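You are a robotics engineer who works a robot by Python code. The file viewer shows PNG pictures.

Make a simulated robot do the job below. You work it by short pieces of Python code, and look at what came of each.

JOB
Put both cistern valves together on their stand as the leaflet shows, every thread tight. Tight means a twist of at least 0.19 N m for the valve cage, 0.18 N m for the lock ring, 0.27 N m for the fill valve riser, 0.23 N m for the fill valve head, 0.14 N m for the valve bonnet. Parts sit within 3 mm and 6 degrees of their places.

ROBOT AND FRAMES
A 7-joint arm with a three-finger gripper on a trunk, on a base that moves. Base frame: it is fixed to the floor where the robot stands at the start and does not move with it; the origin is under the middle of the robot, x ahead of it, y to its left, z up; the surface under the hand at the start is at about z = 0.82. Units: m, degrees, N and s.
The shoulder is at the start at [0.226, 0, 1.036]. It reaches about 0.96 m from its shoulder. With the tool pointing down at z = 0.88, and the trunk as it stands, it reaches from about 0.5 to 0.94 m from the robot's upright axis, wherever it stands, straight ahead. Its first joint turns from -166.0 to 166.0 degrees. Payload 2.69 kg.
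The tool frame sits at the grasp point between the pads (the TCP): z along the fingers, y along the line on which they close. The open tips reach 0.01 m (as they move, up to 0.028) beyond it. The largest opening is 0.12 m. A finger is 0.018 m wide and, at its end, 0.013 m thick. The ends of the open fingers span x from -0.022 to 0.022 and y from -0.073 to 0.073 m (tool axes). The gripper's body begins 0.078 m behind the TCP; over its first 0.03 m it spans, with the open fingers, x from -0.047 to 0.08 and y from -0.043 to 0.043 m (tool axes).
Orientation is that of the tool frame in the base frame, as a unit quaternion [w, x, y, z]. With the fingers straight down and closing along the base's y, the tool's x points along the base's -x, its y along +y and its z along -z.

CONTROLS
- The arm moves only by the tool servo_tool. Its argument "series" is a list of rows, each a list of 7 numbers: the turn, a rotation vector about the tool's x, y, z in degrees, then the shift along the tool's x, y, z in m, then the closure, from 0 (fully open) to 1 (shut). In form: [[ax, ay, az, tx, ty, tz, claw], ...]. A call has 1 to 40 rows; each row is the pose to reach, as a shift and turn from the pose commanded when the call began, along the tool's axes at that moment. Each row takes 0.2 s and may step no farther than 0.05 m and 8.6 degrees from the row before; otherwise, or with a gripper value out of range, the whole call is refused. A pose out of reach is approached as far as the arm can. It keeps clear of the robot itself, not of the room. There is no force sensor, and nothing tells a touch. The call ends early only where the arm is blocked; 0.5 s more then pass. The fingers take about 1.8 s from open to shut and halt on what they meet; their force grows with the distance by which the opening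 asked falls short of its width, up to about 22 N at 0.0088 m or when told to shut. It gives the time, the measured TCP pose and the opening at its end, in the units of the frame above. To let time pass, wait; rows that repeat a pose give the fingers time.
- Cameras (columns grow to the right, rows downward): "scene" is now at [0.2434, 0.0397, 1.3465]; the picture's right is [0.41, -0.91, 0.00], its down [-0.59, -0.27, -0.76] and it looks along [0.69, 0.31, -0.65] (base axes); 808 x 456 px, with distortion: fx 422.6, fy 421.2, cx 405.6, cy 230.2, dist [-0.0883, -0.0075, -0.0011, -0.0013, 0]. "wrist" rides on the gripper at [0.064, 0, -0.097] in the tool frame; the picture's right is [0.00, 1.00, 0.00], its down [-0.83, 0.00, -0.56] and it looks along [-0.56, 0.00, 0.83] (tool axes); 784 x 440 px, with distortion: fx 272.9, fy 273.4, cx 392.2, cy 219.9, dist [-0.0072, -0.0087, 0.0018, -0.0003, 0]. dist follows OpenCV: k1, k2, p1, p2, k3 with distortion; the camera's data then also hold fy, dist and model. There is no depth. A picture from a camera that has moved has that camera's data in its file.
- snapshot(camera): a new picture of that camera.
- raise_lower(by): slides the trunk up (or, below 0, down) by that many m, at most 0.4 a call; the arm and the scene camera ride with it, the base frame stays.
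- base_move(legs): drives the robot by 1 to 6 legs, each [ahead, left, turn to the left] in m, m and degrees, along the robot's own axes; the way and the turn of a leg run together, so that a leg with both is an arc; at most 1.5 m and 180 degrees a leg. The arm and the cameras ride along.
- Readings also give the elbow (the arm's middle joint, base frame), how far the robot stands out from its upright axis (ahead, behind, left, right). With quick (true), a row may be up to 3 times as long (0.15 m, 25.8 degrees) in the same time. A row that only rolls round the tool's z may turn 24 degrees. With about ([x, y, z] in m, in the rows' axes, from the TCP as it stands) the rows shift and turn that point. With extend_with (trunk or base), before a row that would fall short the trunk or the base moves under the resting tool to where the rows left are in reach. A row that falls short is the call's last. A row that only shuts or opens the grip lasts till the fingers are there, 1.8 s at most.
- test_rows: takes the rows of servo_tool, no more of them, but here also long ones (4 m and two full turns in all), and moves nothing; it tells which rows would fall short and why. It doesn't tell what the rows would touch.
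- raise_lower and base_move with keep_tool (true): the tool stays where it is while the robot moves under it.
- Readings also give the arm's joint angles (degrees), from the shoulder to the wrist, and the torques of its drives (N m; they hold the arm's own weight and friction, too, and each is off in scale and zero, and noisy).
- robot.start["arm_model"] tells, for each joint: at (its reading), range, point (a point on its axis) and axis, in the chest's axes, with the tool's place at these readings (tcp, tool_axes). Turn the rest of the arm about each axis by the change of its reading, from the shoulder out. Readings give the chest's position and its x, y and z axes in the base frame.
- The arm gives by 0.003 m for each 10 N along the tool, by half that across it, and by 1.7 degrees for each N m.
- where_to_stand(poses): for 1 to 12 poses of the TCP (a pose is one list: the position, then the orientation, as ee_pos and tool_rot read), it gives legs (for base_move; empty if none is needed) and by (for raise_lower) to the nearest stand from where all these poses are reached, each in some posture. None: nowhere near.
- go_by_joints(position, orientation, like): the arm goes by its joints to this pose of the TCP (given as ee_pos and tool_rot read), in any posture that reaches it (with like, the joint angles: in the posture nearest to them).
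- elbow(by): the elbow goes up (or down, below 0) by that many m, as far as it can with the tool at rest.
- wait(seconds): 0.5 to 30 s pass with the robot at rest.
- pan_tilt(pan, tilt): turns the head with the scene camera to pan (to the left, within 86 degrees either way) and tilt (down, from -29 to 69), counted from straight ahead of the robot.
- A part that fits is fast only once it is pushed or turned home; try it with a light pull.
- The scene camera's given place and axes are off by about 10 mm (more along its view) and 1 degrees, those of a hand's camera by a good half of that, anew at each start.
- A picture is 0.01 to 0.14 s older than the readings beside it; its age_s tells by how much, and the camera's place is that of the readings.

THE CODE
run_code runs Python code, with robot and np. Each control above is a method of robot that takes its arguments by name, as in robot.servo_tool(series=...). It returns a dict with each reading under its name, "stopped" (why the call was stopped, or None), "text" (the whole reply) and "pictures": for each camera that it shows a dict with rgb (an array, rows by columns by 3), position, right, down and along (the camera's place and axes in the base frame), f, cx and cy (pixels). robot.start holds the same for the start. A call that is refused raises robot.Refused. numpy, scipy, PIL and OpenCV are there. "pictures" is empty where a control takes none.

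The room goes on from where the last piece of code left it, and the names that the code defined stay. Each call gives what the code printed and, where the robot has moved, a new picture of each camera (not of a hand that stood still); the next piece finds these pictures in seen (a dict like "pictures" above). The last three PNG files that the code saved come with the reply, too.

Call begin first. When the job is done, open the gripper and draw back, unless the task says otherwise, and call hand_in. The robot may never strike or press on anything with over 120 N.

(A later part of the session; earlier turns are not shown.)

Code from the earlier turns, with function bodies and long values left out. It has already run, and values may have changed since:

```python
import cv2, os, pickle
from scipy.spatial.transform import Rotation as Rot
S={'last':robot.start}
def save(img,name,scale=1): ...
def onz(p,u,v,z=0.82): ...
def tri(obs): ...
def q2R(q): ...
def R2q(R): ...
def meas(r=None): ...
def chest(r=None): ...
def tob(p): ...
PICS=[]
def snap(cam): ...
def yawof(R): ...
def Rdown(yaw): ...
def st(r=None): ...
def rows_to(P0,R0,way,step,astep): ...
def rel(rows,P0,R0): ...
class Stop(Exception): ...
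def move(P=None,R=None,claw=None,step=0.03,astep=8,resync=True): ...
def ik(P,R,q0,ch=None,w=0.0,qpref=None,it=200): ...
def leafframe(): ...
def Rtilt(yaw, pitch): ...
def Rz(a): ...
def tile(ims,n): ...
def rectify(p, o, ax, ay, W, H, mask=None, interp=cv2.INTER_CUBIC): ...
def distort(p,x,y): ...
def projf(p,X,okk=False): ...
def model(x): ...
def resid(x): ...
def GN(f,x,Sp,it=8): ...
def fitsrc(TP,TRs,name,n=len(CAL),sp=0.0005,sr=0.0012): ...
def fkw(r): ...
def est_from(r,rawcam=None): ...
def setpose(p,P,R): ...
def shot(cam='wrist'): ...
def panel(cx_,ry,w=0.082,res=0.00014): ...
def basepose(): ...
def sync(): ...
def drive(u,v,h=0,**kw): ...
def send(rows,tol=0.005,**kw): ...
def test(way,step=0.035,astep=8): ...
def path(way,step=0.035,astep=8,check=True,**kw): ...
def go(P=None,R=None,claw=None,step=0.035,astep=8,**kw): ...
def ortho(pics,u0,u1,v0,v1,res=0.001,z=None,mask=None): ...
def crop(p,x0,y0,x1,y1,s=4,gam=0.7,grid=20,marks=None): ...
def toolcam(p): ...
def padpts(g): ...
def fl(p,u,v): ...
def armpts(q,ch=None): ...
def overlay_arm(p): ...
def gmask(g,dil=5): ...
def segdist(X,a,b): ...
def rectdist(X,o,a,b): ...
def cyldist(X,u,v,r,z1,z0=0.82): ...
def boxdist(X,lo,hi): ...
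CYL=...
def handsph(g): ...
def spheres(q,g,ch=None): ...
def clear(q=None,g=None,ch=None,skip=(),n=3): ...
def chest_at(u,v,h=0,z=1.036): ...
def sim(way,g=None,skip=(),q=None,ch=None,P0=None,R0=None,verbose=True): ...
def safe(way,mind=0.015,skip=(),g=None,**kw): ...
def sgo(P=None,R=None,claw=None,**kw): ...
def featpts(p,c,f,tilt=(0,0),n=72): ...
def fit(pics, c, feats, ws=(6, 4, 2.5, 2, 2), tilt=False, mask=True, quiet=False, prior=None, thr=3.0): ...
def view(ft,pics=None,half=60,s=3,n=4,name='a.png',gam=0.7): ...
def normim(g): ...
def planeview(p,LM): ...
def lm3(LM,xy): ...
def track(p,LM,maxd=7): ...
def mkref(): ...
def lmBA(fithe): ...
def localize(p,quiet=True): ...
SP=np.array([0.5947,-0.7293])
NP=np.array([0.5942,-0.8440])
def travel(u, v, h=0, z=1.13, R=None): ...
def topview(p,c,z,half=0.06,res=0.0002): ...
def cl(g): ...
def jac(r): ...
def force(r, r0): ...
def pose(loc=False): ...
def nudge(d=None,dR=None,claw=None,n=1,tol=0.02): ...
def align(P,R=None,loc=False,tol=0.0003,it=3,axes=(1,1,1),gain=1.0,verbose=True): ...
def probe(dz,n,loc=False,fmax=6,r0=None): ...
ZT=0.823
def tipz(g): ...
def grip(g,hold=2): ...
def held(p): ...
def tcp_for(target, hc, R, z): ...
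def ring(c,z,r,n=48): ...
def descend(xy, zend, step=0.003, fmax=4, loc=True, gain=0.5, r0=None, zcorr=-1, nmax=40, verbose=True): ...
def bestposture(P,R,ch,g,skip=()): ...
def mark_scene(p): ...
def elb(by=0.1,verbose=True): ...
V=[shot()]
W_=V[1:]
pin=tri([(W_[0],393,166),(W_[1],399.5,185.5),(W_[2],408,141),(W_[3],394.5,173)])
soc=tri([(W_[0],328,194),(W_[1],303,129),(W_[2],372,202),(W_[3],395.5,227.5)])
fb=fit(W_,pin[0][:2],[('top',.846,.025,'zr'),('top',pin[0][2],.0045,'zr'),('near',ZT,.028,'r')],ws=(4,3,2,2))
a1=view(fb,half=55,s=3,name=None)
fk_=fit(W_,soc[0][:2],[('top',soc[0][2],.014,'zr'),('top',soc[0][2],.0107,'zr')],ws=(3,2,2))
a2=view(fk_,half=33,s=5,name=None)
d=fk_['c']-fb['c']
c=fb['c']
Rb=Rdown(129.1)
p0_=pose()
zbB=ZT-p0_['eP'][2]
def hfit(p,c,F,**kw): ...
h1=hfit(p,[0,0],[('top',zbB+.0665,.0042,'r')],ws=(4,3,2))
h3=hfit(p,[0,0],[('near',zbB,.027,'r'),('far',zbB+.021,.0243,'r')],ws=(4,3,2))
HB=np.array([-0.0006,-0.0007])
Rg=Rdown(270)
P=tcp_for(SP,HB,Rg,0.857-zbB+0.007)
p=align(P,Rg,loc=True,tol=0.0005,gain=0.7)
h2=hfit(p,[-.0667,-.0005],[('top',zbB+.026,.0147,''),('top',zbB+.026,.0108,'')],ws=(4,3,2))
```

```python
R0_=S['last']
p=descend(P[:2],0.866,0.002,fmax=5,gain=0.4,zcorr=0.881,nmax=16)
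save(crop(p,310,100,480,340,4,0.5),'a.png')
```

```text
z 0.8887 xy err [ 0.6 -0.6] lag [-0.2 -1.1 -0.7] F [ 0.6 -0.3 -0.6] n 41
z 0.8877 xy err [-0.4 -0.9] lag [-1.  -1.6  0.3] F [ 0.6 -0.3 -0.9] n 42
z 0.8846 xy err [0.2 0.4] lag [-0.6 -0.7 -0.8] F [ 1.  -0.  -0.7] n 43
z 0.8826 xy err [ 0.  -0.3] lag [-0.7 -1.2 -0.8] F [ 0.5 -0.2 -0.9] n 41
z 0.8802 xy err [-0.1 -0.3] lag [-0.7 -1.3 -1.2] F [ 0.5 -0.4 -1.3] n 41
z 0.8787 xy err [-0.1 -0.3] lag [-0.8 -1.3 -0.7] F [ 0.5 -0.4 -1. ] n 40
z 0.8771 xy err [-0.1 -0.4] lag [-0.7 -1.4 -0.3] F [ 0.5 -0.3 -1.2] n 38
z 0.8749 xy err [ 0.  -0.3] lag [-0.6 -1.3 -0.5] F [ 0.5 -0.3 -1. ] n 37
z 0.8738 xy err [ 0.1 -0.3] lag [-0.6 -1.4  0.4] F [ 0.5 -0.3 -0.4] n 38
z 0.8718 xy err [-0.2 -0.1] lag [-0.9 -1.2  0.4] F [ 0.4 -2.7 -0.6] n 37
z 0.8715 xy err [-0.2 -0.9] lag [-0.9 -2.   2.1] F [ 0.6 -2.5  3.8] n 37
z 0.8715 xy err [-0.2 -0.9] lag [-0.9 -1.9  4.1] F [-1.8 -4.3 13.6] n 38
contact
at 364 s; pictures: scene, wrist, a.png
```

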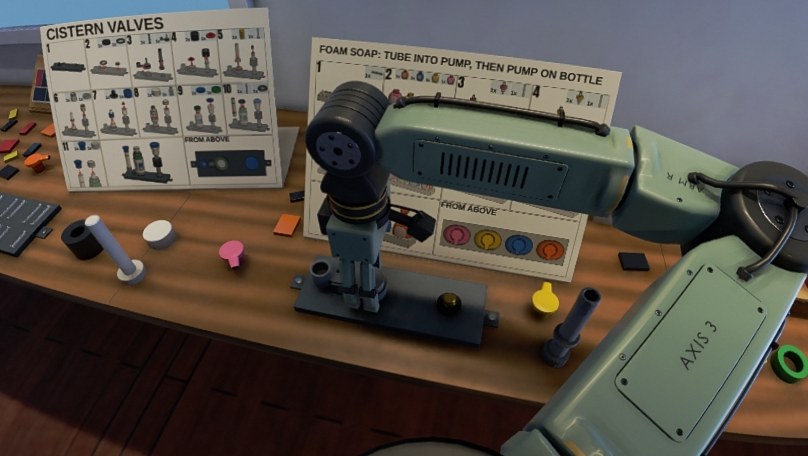

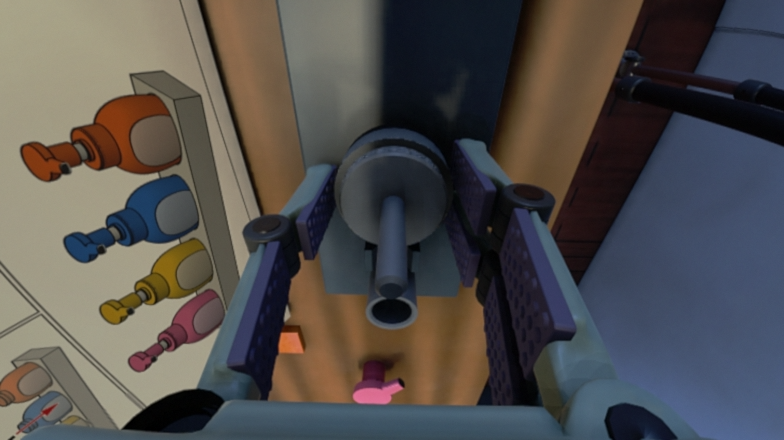

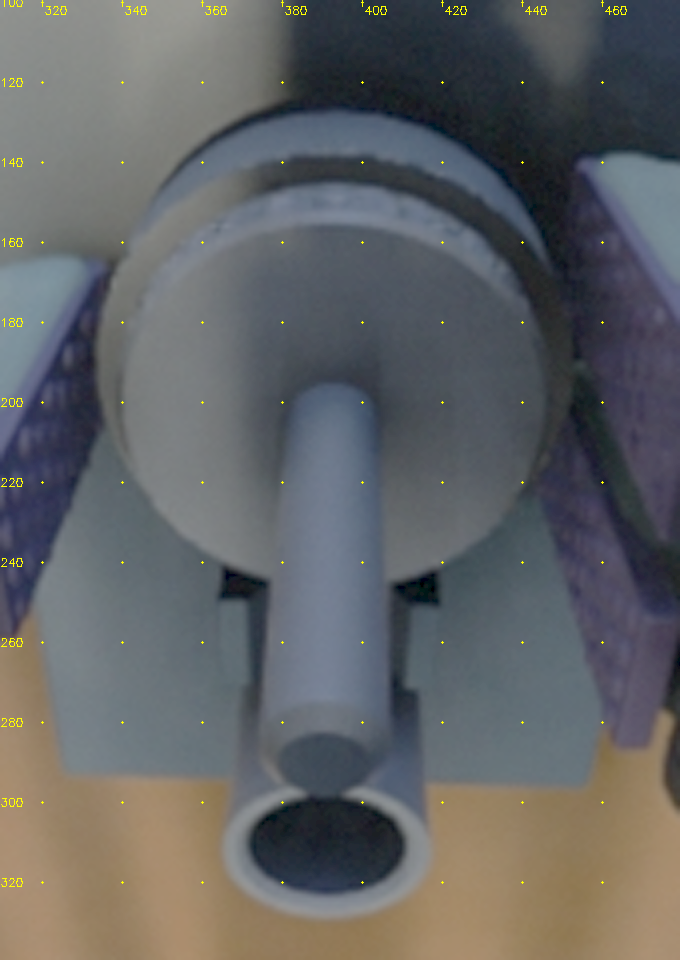

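```python
def zstep(dz,r0,n=1,loc=True,dxy=(0,0)):
    for i in range(n):
        r=nudge([dxy[0],dxy[1],dz]);p=pose(loc);F=force(r,r0)
        print('cmd %.4f'%S['P'][2],'est',p['eP'].round(4),'lag',((p['eP']-S['P'])*1e3).round(1),'F',F.round(1),'gap',r['finger_gap'],'n',p.get('nloc'))
    return p
zstep(-0.0015,R0_,2);zstep(0.0035,R0_,2);p=zstep(0.001,R0_,3)
h2=hfit(p,[-.0667,-.0005],[('top',zbB+.026,.0147,''),('top',zbB+.026,.0108,'')],ws=(4,3,2))
```

```text
cmd 0.8659 est [ 0.5952 -0.7309  0.8715] lag [-0.8 -2.   5.6] F [-3.2 -2.7 17.2] gap 0.0543 n 38
cmd 0.8644 est [ 0.5953 -0.7303  0.8695] lag [-0.8 -1.4  5.1] F [-1.9  1.2 15.1] gap 0.0543 n 36
cmd 0.8679 est [ 0.5953 -0.7303  0.8694] lag [-0.8 -1.4  1.5] F [-2.2  1.6  4.9] gap 0.0543 n 36
cmd 0.8714 est [ 0.5953 -0.7303  0.8694] lag [-0.8 -1.4 -2. ] F [ 1.   1.1 -6.1] gap 0.0543 n 36
cmd 0.8724 est [ 0.5953 -0.7303  0.8694] lag [-0.8 -1.4 -3. ] F [-2.3  2.1 -9.1] gap 0.0543 n 36
cmd 0.8734 est [ 0.5953 -0.7303  0.8694] lag [-0.8 -1.4 -4. ] F [ -1.7   1.  -12.2] gap 0.0543 n 36
cmd 0.8744 est [ 0.5953 -0.7303  0.8694] lag [-0.8 -1.4 -5. ] F [ -1.5   0.4 -14.1] gap 0.0543 n 36
c [-0.0699 -0.0005] tilt  [('top', np.float64(-0.001), 0.0147), ('top', np.float64(-0.001), 0.0108)] med px 0.59 n 139
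at 367 s; pictures: scene, wrist
```

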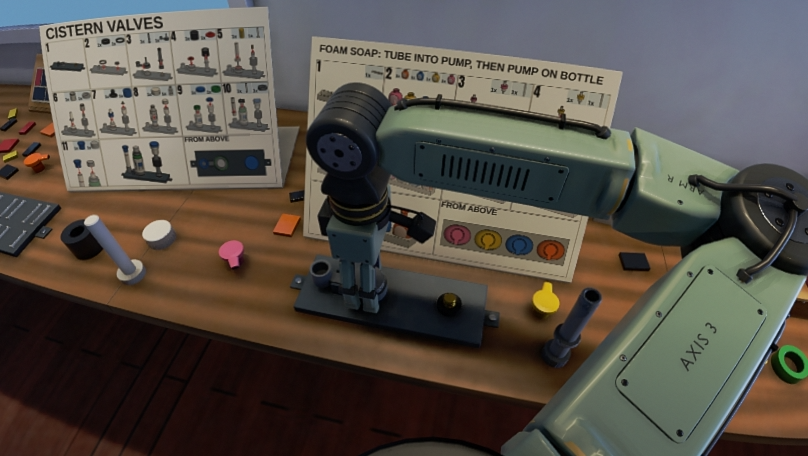

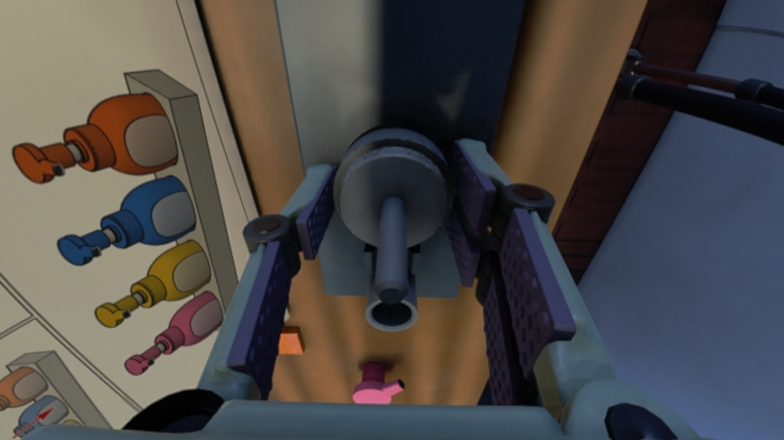

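```python
pn=zstep(-0.005,R0_,1)
pb_=[q for q in PICS if q.get('nloc') and abs(q['eP'][2]-0.8715)<0.0002][-1]
for q in (pb_,pn):
    print(q['eP'],np.degrees(Rot.from_matrix(q['eR']@Rg.T).as_rotvec()))
    hfit(q,[-.0018,-.0007],[('top',zbB+.0665,.005,'')],ws=(6,4,3,2));hfit(q,[-.068,-.0005],[('top',zbB+.026,.0108,'')],ws=(4,3,2));hfit(q,[0,0],[('near',zbB,.0273,''),('far',zbB+.021,.0228,'')],ws=(4,3,2))
save(np.hstack([crop(q,320,110,470,340,4,0.5,10) for q in (pb_,pn)]),'a.png')
```

```text
cmd 0.8694 est [ 0.5953 -0.7303  0.8694] lag [-0.8 -1.4  0. ] F [-0.5 -0.6  2.4] gap 0.0543 n 36
[ 0.5952 -0.7309  0.8715] [-0.0691 -0.1314  0.3148]
c [-0.0018 -0.0006] tilt  [('top', np.float64(0.0395), 0.005)] med px 0.29 n 71
c [-0.0665 -0.0006] tilt  [('top', np.float64(-0.001), 0.0108)] med px 0.12 n 74
c [-0.0009 -0.0007] tilt  [('near', np.float64(-0.027), 0.0273), ('far', np.float64(-0.006), 0.0228)] med px 0.21 n 69
[ 0.5953 -0.7303  0.8694] [ 0.1088 -0.1057  0.3188]
c [-0.0038 -0.0007] tilt  [('top', np.float64(0.0395), 0.005)] med px 0.14 n 68
c [-0.0686 -0.0006] tilt  [('top', np.float64(-0.001), 0.0108)] med px 0.29 n 70
c [-0.0008 -0.0009] tilt  [('near', np.float64(-0.027), 0.0273), ('far', np.float64(-0.006), 0.0228)] med px 0.18 n 52
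at 368 s; pictures: scene, wrist, a.png
```

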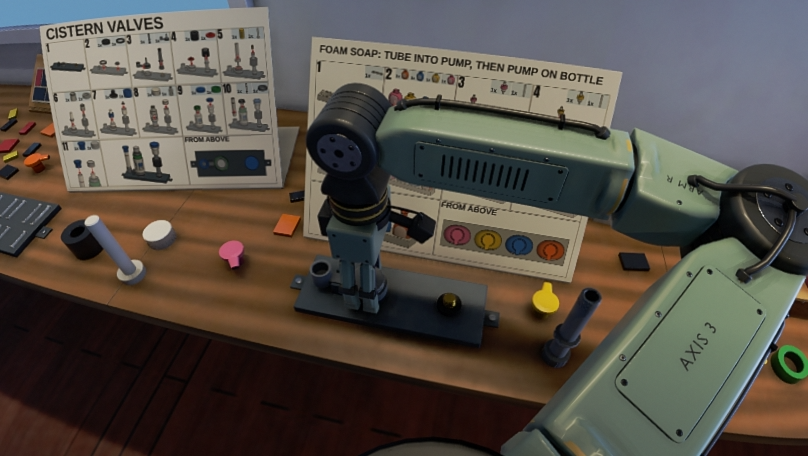

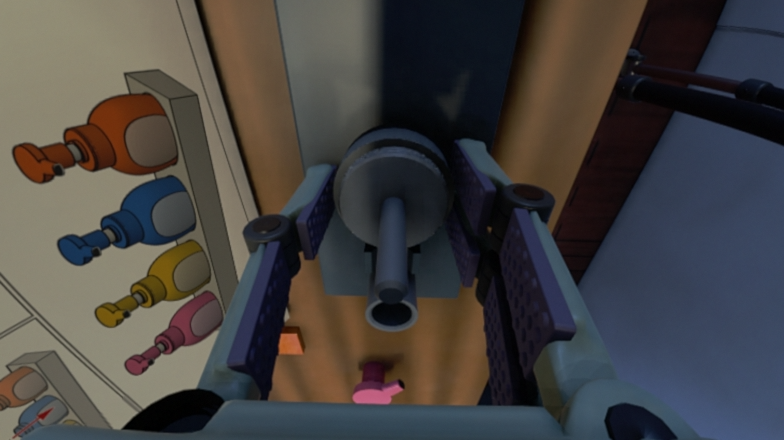

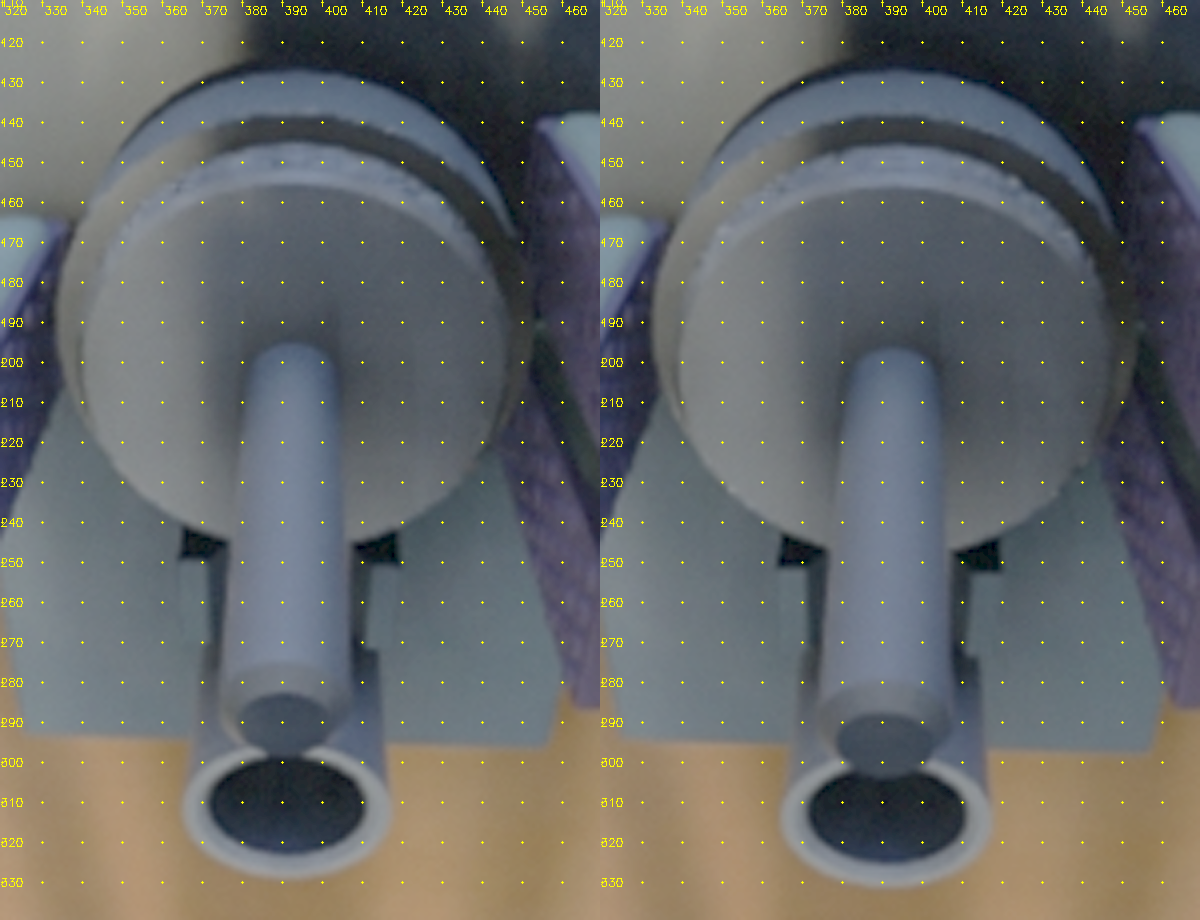

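```python
grip(0.07);nudge([0,0,0.06],n=4);V=[pose(True)]
CYL['flush']=(SP[0],SP[1],0.006,0.912)
for P,y in (([0.595,-0.71,0.945],180),([0.61,-0.70,0.95],130),([0.595,-0.70,0.945],230)):
    sgo(P,Rdown(y),0.25);V.append(pose(True))
print([p['nloc'] for p in V])
f1=fit(V,SP,[('top',.9115,.0034,'zr'),('top',.866,.0228,'zr'),('near',.837,.028,'r')],ws=(3,2,2));a1=view(f1,half=66,s=2.5,name=None)
f2=fit(V[1:],SP+[0,.065],[('top',.870,.0145,'zr'),('top',.869,.0111,'zr')],ws=(3,2,2));a2=view(f2,V,half=33,s=5,name=None)
save(np.vstack([a1,a2]),'a.png')
```

```text
gap 0.0704
[50, 109, 66, 65]
c [ 0.5947 -0.7291] tilt  [('top', np.float64(0.9136), np.float64(0.0039)), ('top', np.float64(0.8656), np.float64(0.0232)), ('near', 0.837, np.float64(0.0274))] med px 0.48 n 641
c [ 0.5944 -0.6635] tilt  [('top', np.float64(0.8712), np.float64(0.0145)), ('top', np.float64(0.8692), np.float64(0.0113))] med px 0.19 n 427
at 378 s; pictures: scene, wrist, a.png
```

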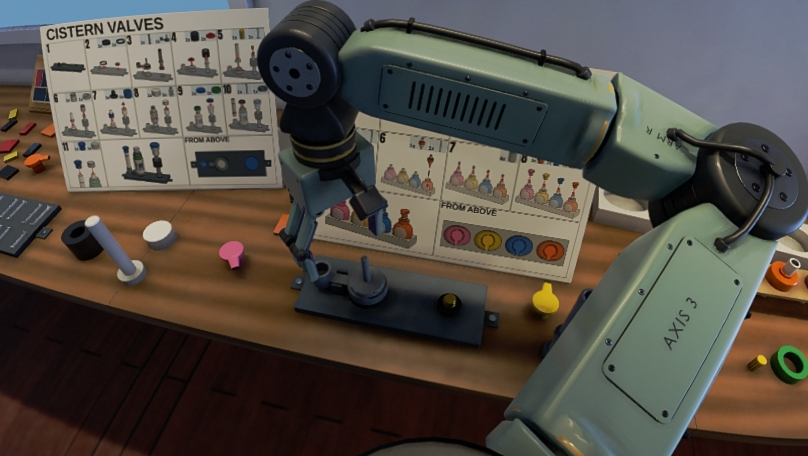

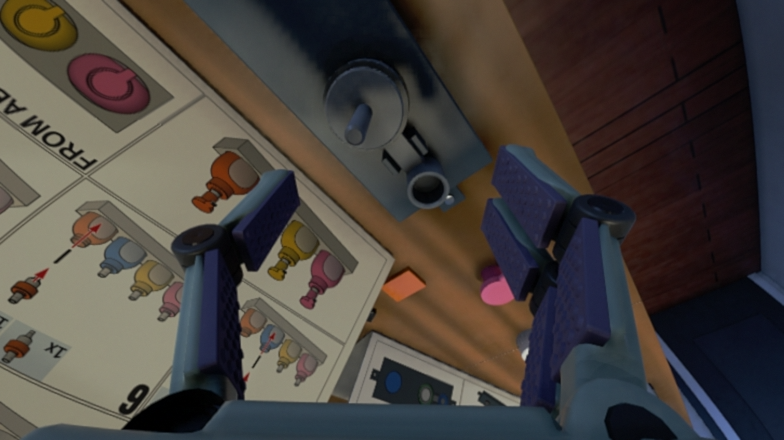

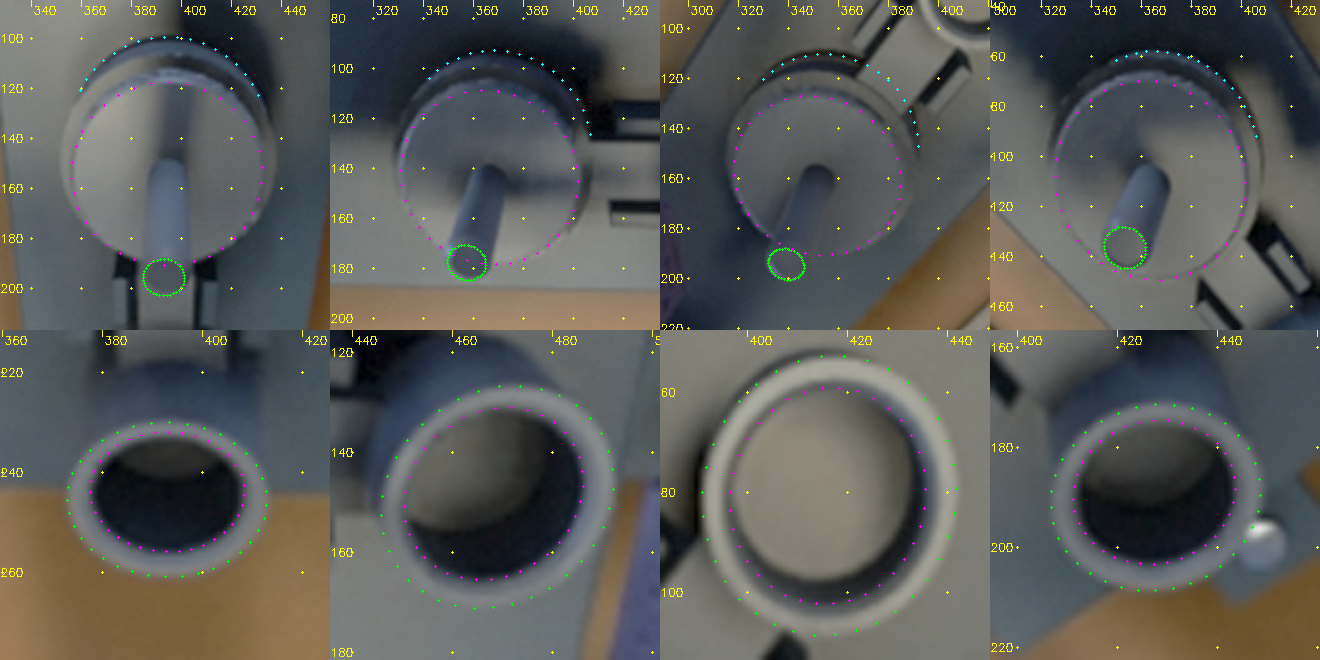

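```python
SK=np.array([0.5945,-0.6637])
sgo([0.6,-0.72,1.06],Rdown(180),0.1)
drive(0.02,-1.08)
V=[]
for P,y in (([0.553,-0.993,1.05],180),([0.553,-0.993,1.05],120),([0.553,-0.993,1.05],250),([0.58,-0.88,1.02],110),([0.58,-0.89,0.95],110)):
    sgo(P,Rdown(y),0.1);V.append(pose(True))
print([p['nloc'] for p in V])
save(np.hstack([crop(a,330,60,460,260,3,0.6) for a in V[:3]]),'a.png')
```

```text
t 382.4 P [ 0.5745 -0.935   1.0586] yaw -179.9 zax [-0.004  0.001 -1.   ] gap 0.1078 stop None
   j [44.2, 115.4, -62.6, 115.5, 125.6, -100.9, 81.3] tau [0.01, 12.6, 8.49, -4.13, 0.38, -0.08, 0.08] base [ 0.019 -1.083] 0.3 elb [ 0.494 -1.276  1.205] trunk [-0.613, 0.0]
[107, 76, 114, 78, 33]
at 394 s; pictures: scene, wrist, a.png
```

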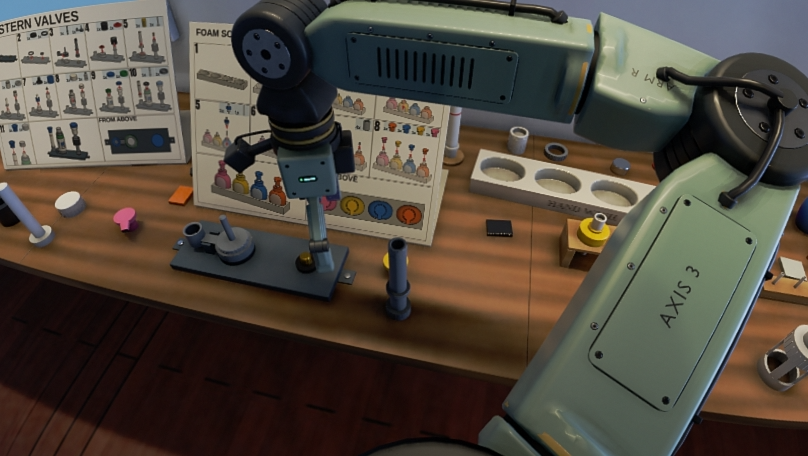

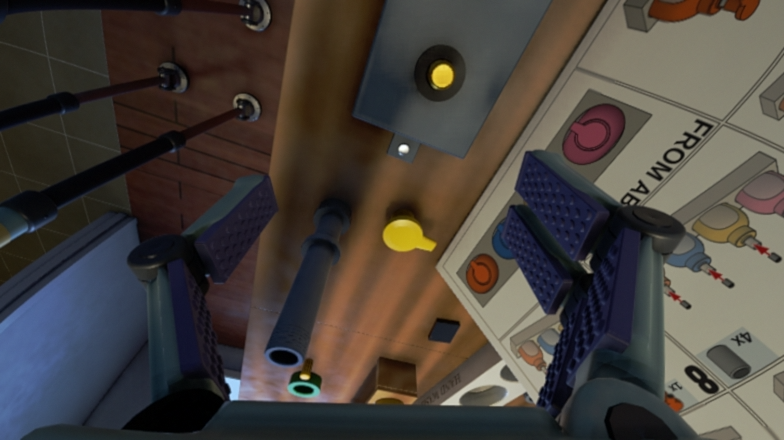

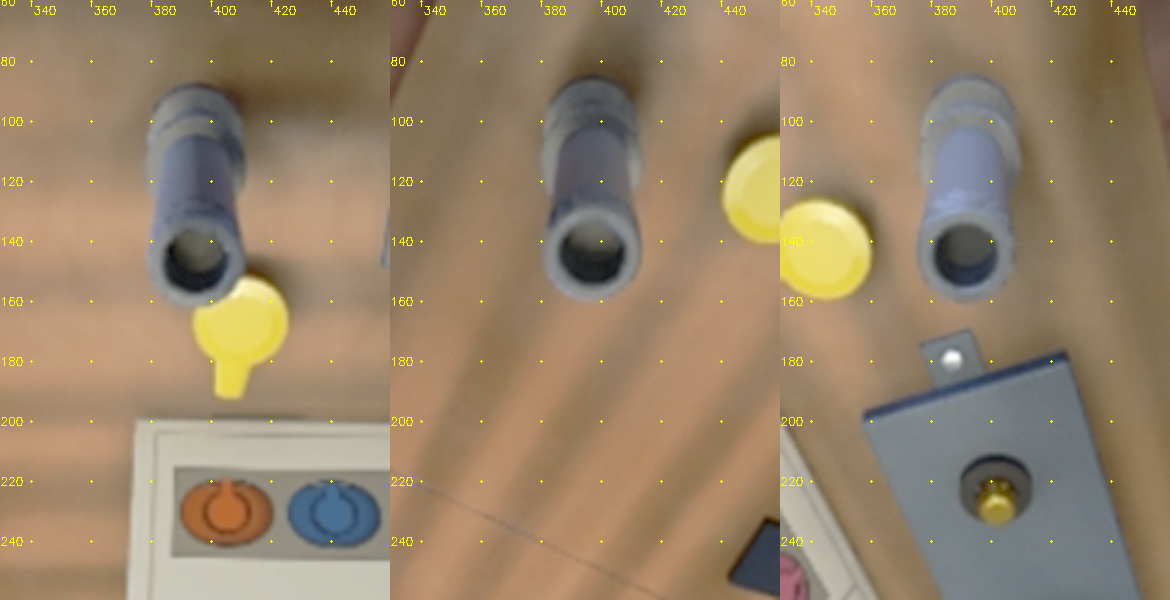

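```python
X=tri([(V[0],395,146),(V[1],396.5,144),(V[2],391.5,144),(V[4],285,356)]);print(X);X=X[0]
fr=fit(V,X[:2],[('top',X[2],.0113,'zr'),('top',X[2],.0078,'zr'),('sil',.90,.011,.955,'r'),('near',ZT,.017,'r')],ws=(3,2,2));view(fr,V[:3]+V[4:],half=90,s=2,name='a.png')
def sideview(p,c,z0,z1,half=0.04,res=0.0002,marks=()):
    d=np.r_[np.array(c)-p['position'][:2],0];d/=np.linalg.norm(d);rt=np.array([d[1],-d[0],0])
    W=int(2*half/res);H=int((z1-z0)/res);o=np.r_[c,z1]-rt*half
    im=rectify(p,o,rt*res,np.array([0,0,-res]),W,H);im=(255*(im/255.)**0.55).astype(np.uint8)
    for z in np.arange(np.ceil(z0*100)/100,z1,0.01):
        y=int((z1-z)/res);cv2.putText(im,'%.2f'%z,(0,y+4),0,0.4,(255,255,0),1)
        for k in range(-int(half*100)+1,int(half*100)+1): cv2.circle(im,(int(W/2+k*.01/res),y),1,(255,255,0),-1)
    return im
save(np.hstack([sideview(p,fr['c'],0.80,0.99) for p in V[3:]]),'b.png')
```

```text
(array([ 0.5554, -0.9925,  0.9652]), [array([-0.7,  0.5]), array([ 0.2, -0.2]), array([-0.4,  0.4]), array([-1.2, -0.7])])
c [ 0.5555 -0.9923] tilt  [('top', np.float64(0.9665), np.float64(0.0107)), ('top', np.float64(0.9661), np.float64(0.0072)), ('sil', 0.9, np.float64(0.0106)), ('near', 0.823, np.float64(0.0173))] med px 0.31 n 1001
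at 394 s; pictures: a.png, b.png
```

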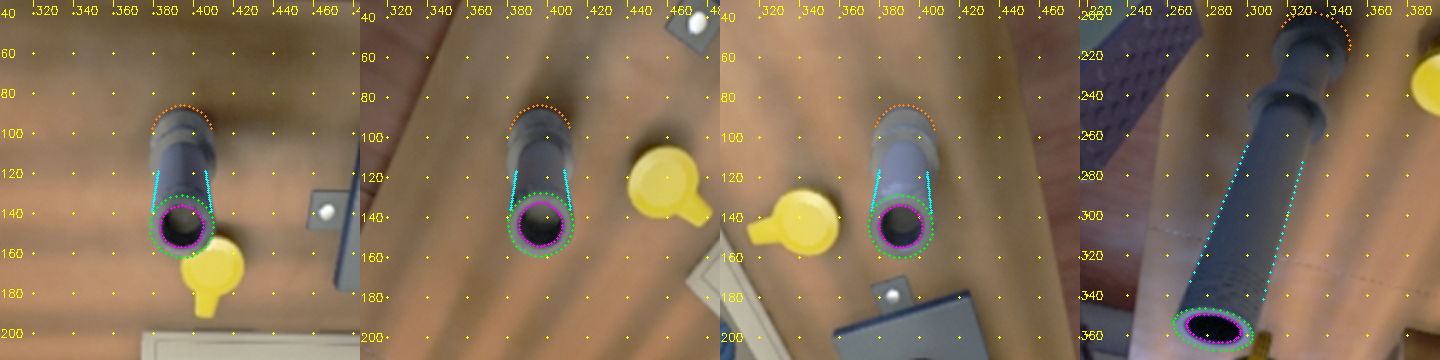

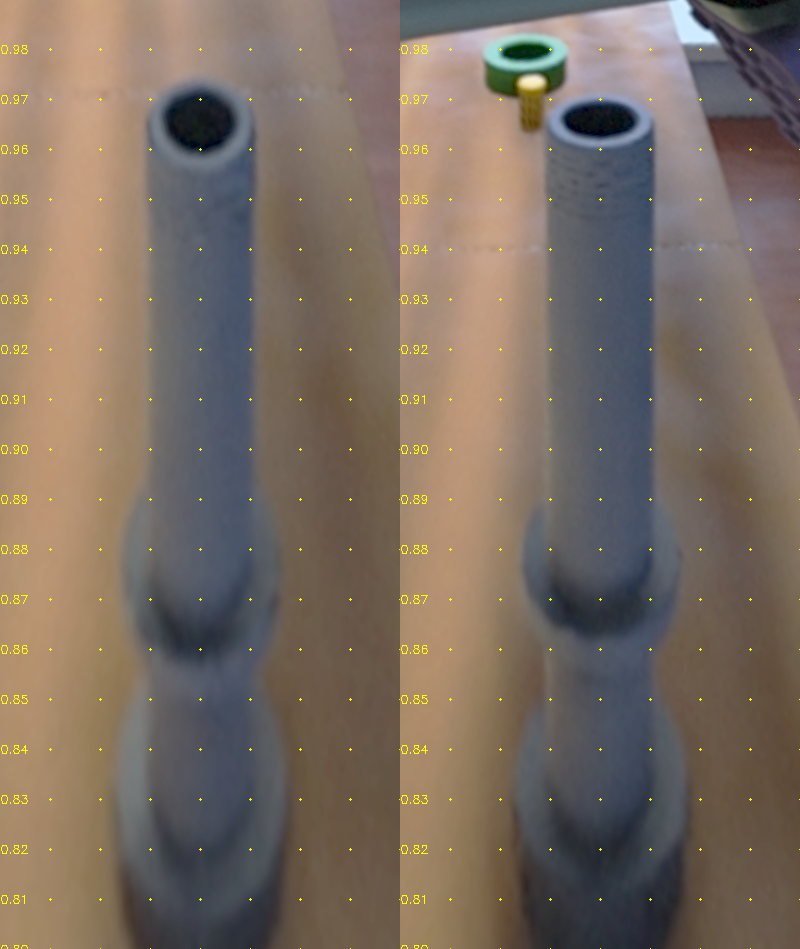

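```python
c=fr['c'];R_=Rdown(180)
sgo([0.58,-0.89,1.03],Rdown(140),cl(0.042));sgo([c[0],c[1],1.03],R_)
del CYL['riser']
sgo([c[0],c[1],1.0],R_);p=align([c[0],c[1],0.998],R_,loc=True,tol=0.0006,it=1)
p=descend(c,0.916,0.012,fmax=5,gain=0.6)
grip(0.011);p0_=pose(True);zbR=ZT-p0_['eP'][2];print(p0_['eP'],zbR)
nudge([0,0,0.02],n=4);nudge([0,0,0.03],n=2);p=pose(True);st()
S['ztilt']=0.0
hr=hfit(p,[0,0],[('sil',zbR+.075,.0108,zbR+.135,''),('near',zbR,.0173,''),('near',zbR+.143,.0107,'')],ws=(5,3,2),tilt=True);view(hr,half=130,s=3)
```

```text
UNSAFE [(0.01, 'riser', 'fing'), (0.12, 'rib1', 'fing'), (0.151, 'soap', 'fing')] [  47.   99.  -55.  125.  119. -113.   87.] 1.0237490829370084e-06
Traceback (most recent call last):
  File "code59", line 3, in <module>
    sgo([0.58,-0.89,1.03],Rdown(140),cl(0.042));sgo([c[0],c[1],1.03],R_)
                                                ~~~^^^^^^^^^^^^^^^^^^^^^
  File "code27", line 6, in sgo
    def sgo(P=None,R=None,claw=None,**kw): return safe([(P,R,claw)],**kw)
                                                  ~~~~^^^^^^^^^^^^^^^^^^^
  File "code27", line 4, in safe
    if w[0][0]<mind or e>0.004: print('UNSAFE',w,q.round(0),e);raise Stop('unsafe')
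                                                               ^^^^^^^^^^^^^^^^^^^^
Stop: unsafe
at 396 s; pictures: scene, wrist
```

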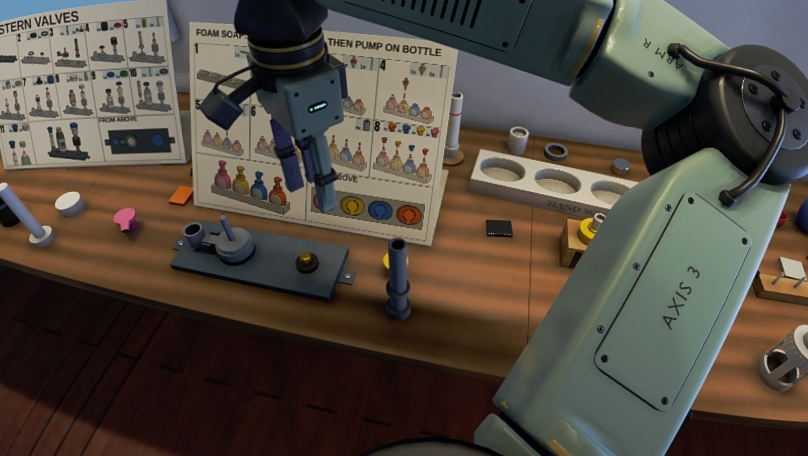

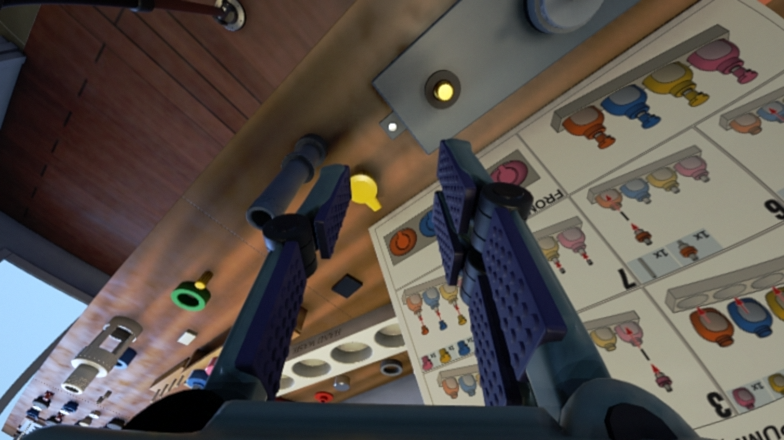

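```python
CYL['riser']=(c[0],c[1],0.012,0.967)
sgo([c[0],c[1],1.03],R_)
del CYL['riser']
sgo([c[0],c[1],1.002],R_);p=align([c[0],c[1],1.0],R_,loc=True,tol=0.0006,it=1)
p=descend(c,0.916,0.012,fmax=5,gain=0.6)
grip(0.011);p0_=pose(True);zbR=ZT-p0_['eP'][2];print(p0_['eP'],zbR)
nudge([0,0,0.02],n=4);nudge([0,0,0.03],n=2);p=pose(True);st()
S['ztilt']=0.0
hr=hfit(p,[0,0],[('sil',zbR+.075,.0108,zbR+.135,''),('near',zbR,.0173,''),('near',zbR+.143,.0107,'')],ws=(5,3,2),tilt=True);view(hr,half=130,s=3)
```

```text
align err [-1.21 -0.   -0.06] 0.21 nloc 104
  align err [ 0.51  0.16 -0.83] 0.13 nloc 103
z 0.9899 xy err [-1.6 -0.3] lag [-0.7 -0.4 -0. ] F [-0.1  0.2 -0.9] n 91
z 0.9764 xy err [0.3 0.2] lag [ 0.2 -0.1 -1.5] F [ 0.2 -0.2 -0.6] n 92
z 0.9636 xy err [-1.   0.2] lag [-0.9  0.1 -2.3] F [ 0.3  0.2 -1.5] n 93
z 0.9519 xy err [ 0.8 -0.1] lag [ 0.3 -0.1 -2. ] F [ 0.4  0.  -1.2] n 78
z 0.9423 xy err [0.7 0.3] lag [0.6 0.2 0.4] F [ 0.4  0.3 -0.9] n 63
z 0.9298 xy err [-0.2 -0. ] lag [ 0.2  0.  -0.1] F [0.3 0.1 0.2] n 47
z 0.9178 xy err [0.5 0.1] lag [ 0.8  0.1 -0.1] F [ 0.6  0.1 -1.8] n 44
z 0.9167 xy err [ 0.3 -0.1] lag [ 0.8 -0.   0.6] F [ 0.5 -0.1 -1.1] n 44
z 0.9157 xy err [-0.7 -0.4] lag [-0.  -0.3  0.3] F [ 0.1 -0.1 -0.2] n 43
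gap 0.0211
[ 0.5551 -0.9929  0.9158] -0.09278604444616367
t 407.1 P [ 0.5544 -0.993   0.9643] yaw 180.0 zax [-0.005 -0.002 -1.   ] gap 0.0211 stop None
   j [53.6, 103.2, -66.0, 130.8, 116.2, -98.7, 82.2] tau [0.05, 12.15, 8.64, -2.99, 0.37, -0.02, 0.05] base [ 0.019 -1.083] 0.3 elb [ 0.473 -1.342  1.134] trunk [-0.613, 0.0]
c [-0.0002 -0.0009] tilt [ 0.7 -0.2] [('sil', np.float64(-0.0178), 0.0108), ('near', np.float64(-0.0928), 0.0173), ('near', np.float64(0.0502), 0.0107)] med px 0.16 n 96
at 407 s; pictures: scene, wrist, a.png
```

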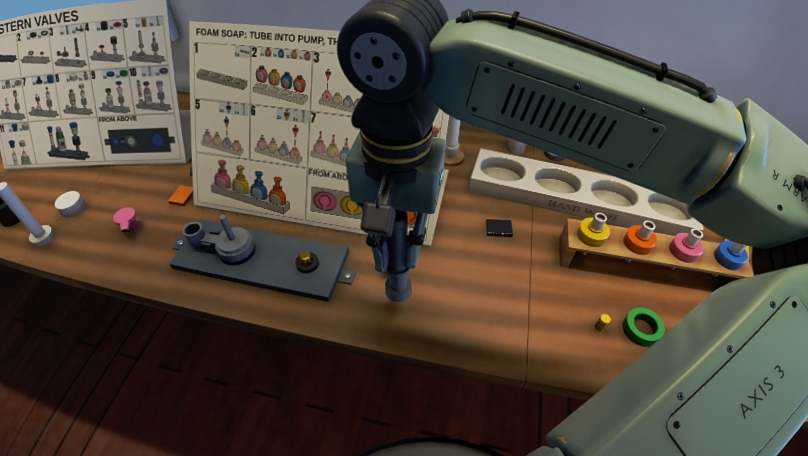

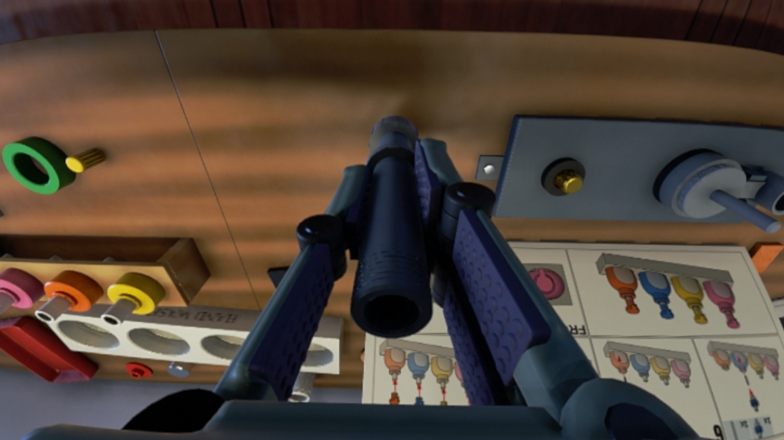

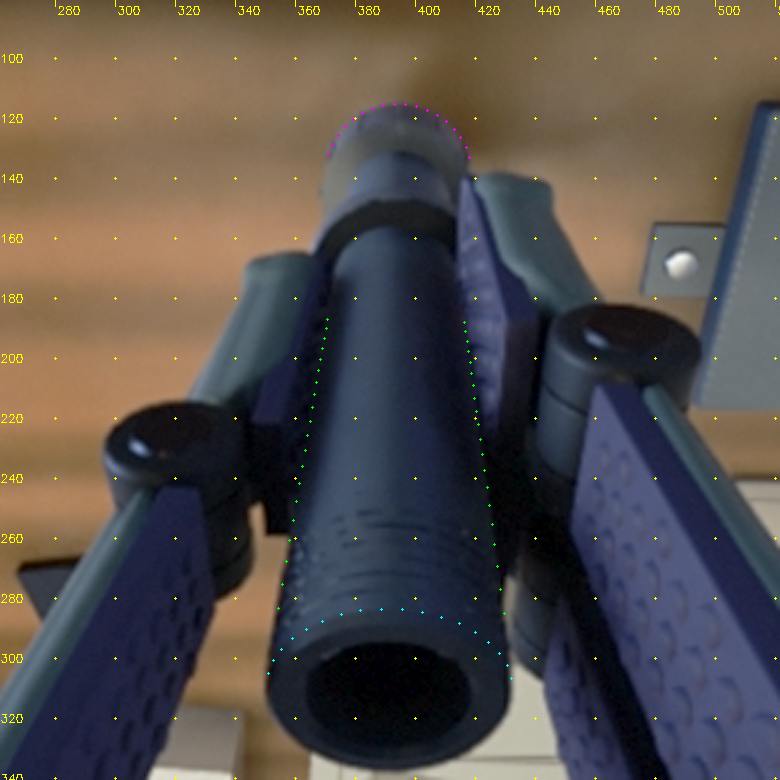

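```python
HR=np.array([-0.0007,-0.0006])
sgo([0.57,-0.98,1.06],Rdown(180));drive(0.03,-0.95)
Rg=Rdown(260);P=tcp_for(NP,HR,Rg,0.856-zbR+0.006)
safe([([P[0],P[1],1.03],Rg,None),(P,None,None)])
p=align(P,Rg,loc=True,tol=0.0005,gain=0.7,it=2);R0_=S['last']
p=descend(P[:2],0.843-zbR,0.0015,fmax=3.5,gain=0.4,zcorr=0.856-zbR-0.001);print('nut bottom',p['eP'][2]+zbR);st()
```

```text
t 409.7 P [ 0.5823 -0.8448  1.0575] yaw 180.0 zax [ 0.  0. -1.] gap 0.0211 stop None
   j [49.6, 110.3, -58.1, 118.5, 124.2, -105.5, 79.9] tau [0.72, 12.33, 8.48, -4.14, 0.49, -0.12, 0.06] base [ 0.023 -0.949] 0.2 elb [ 0.495 -1.179  1.176] trunk [-0.612, 0.001]
  align err [-1.36  1.71  1.87] 0.14 nloc 63
  align err [-0.43  2.02 -0.05] 0.15 nloc 65
  align err [ 0.08  0.03 -1.  ] 0.35 nloc 66
z 0.9546 xy err [-0.  -0.1] lag [ 1.2 -2.7  0. ] F [ 0.1 -0.2  0.2] n 64
z 0.9535 xy err [-1.2 -0.4] lag [ 0.1 -3.   0.5] F [-0.1 -0.1  0.8] n 65
z 0.9519 xy err [-1.3  1. ] lag [-0.6 -1.8  0.3] F [ 0.  -0.2  1.2] n 62
z 0.9507 xy err [-0.2  0.4] lag [ 0.  -2.   0.6] F [0.4 0.1 0.4] n 61
z 0.9494 xy err [0.7 0.2] lag [ 0.8 -2.   0.8] F [-1.4 -0.8  1. ] n 60
z 0.9480 xy err [ 0.5 -0.5] lag [ 0.9 -2.6  0.9] F [-0.9  0.4  0.7] n 61
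z 0.9462 xy err [ 0.3 -0.5] lag [ 1.  -2.8  0.6] F [-0.3  0.7  0.9] n 59
z 0.9451 xy err [-0.1 -0.3] lag [ 0.5 -2.6  1. ] F [-0.8  0.6  0.2] n 56
z 0.9450 xy err [-0.1 -0.3] lag [ 0.5 -2.6  2.5] F [-0.8 -0.   4.2] n 57
contact
nut bottom 0.8522625068108209
t 418.2 P [ 0.5941 -0.8444  0.9457] yaw -99.8 zax [-0.001  0.002 -1.   ] gap 0.0211 stop None
   j [49.8, 102.2, -70.9, 127.1, 111.5, -97.2, 0.7] tau [0.78, 12.34, 8.25, -1.95, 0.11, 0.09, 0.11] base [ 0.023 -0.949] 0.2 elb [ 0.505 -1.194  1.121] trunk [-0.612, 0.001]
at 418 s; pictures: scene, wrist
```

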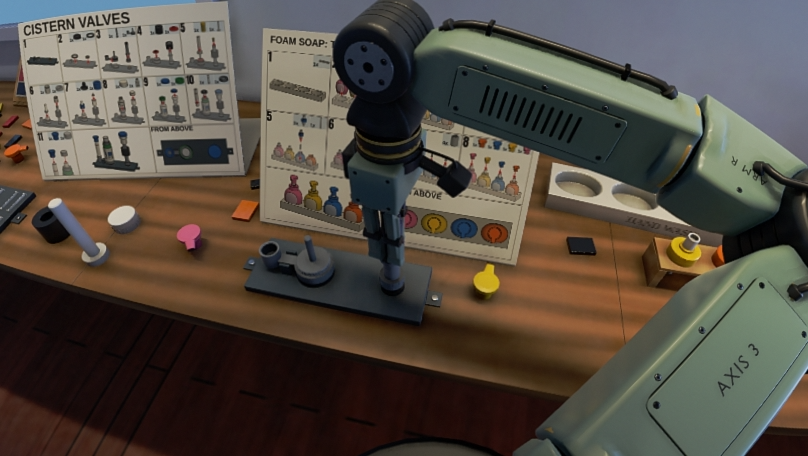

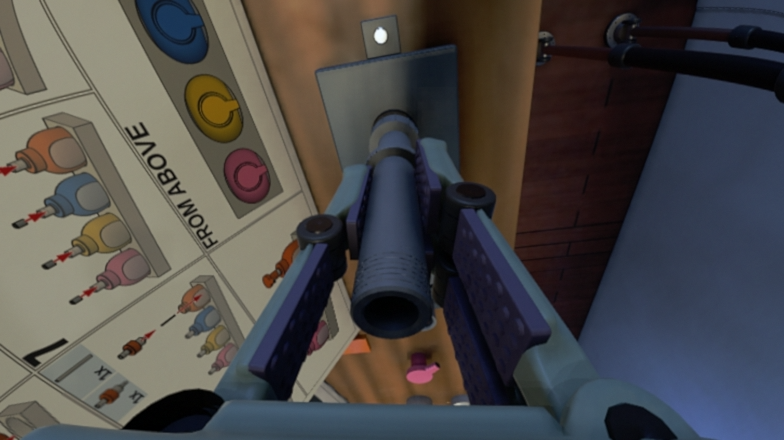

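```python
def turn(dyaw,hc,dz=0,astep=8,tol=0.02):
    P0,R0=S['P'],S['R'];off=np.array([hc[0],-hc[1],0]);A=P0+R0@off;n=int(np.ceil(abs(dyaw)/astep));rows=[]
    for i in range(1,n+1):
        R=Rz(dyaw*i/n)@R0;rows.append((A-R@off+[0,0,dz*i/n],R,S['claw']))
    return send(rows,tol=tol)
def tau7(n=3):
    t=[S['last']['joint torques'][6]]
    for i in range(n-1): S['last']=robot.wait(seconds=0.5);t.append(S['last']['joint torques'][6])
    return np.mean(t)
def report(r0,hc,zb,axis,n=1):
    t=tau7(n);p=pose(True);r=S['last'];A=p['eP']+p['eR']@[hc[0],-hc[1],0]
    ylag=(yawof(p['eR'])-yawof(S['R'])+180)%360-180
    print('j7 %.1f yaw %.1f ylag %.2f'%(r['joint angles'][6],yawof(p['eR'])%360,ylag),'bottom %.4f'%(p['eP'][2]+zb),'ax err',((A[:2]-axis)*1e3).round(1),'zlag %.1f'%((p['eP'][2]-S['P'][2])*1e3),'F',force(r,r0).round(1),'t7 %.3f'%t,'gap',r['finger_gap'],'n',p.get('nloc'))
    return p,t
print('t7 rest',tau7(5))
for i in range(4):
    turn(-40,HR,-0.0002);p,t=report(R0_,HR,zbR,NP,2)
    if abs(t)>0.25: break
```

```text
t7 rest 0.092
j7 38.5 yaw 220.2 ylag 0.03 bottom 0.8518 ax err [-0.4 -0. ] zlag 2.2 F [-0.7 -0.6  5.2] t7 0.090 gap 0.0211 n 54
j7 78.5 yaw 180.2 ylag 0.07 bottom 0.8516 ax err [-0.2 -0. ] zlag 2.2 F [-0.4 -0.3  5.4] t7 0.105 gap 0.0211 n 29
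j7 119.0 yaw 140.2 ylag 0.07 bottom 0.8513 ax err [-0.2 -0.2] zlag 2.1 F [-0.3  0.2  5.8] t7 0.060 gap 0.0211 n 73
j7 157.6 yaw 100.3 ylag 0.12 bottom 0.8511 ax err [-0.4 -0.1] zlag 2.1 F [-0.9  0.1  5.7] t7 0.100 gap 0.0211 n 48
at 427 s; pictures: scene, wrist
```

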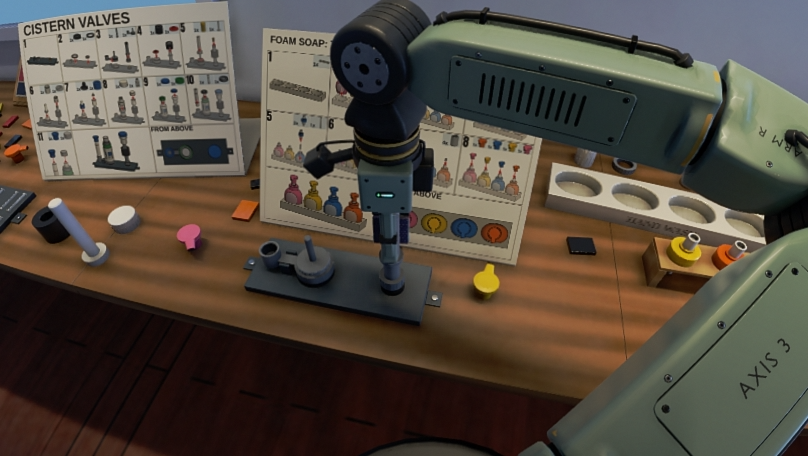

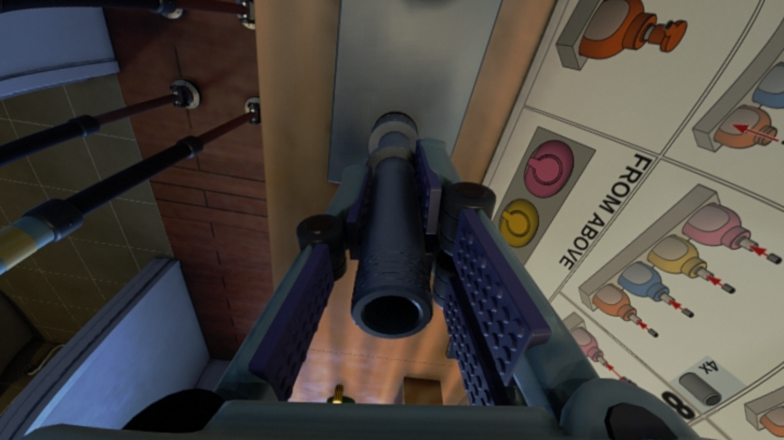

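```python
p=zstep(0.0035,R0_,1)
p=zstep(-0.0013,R0_,1)
```

```text
cmd 0.9453 est [ 0.5932 -0.8434  0.9439] lag [ 0.3 -2.3 -1.3] F [-0.3 -1.7 -2.6] gap 0.0211 n 48
cmd 0.9440 est [ 0.5931 -0.8434  0.9439] lag [ 0.2 -2.3 -0. ] F [-0.8 -1.2  4.4] gap 0.0211 n 48
at 428 s; pictures: scene, wrist
```

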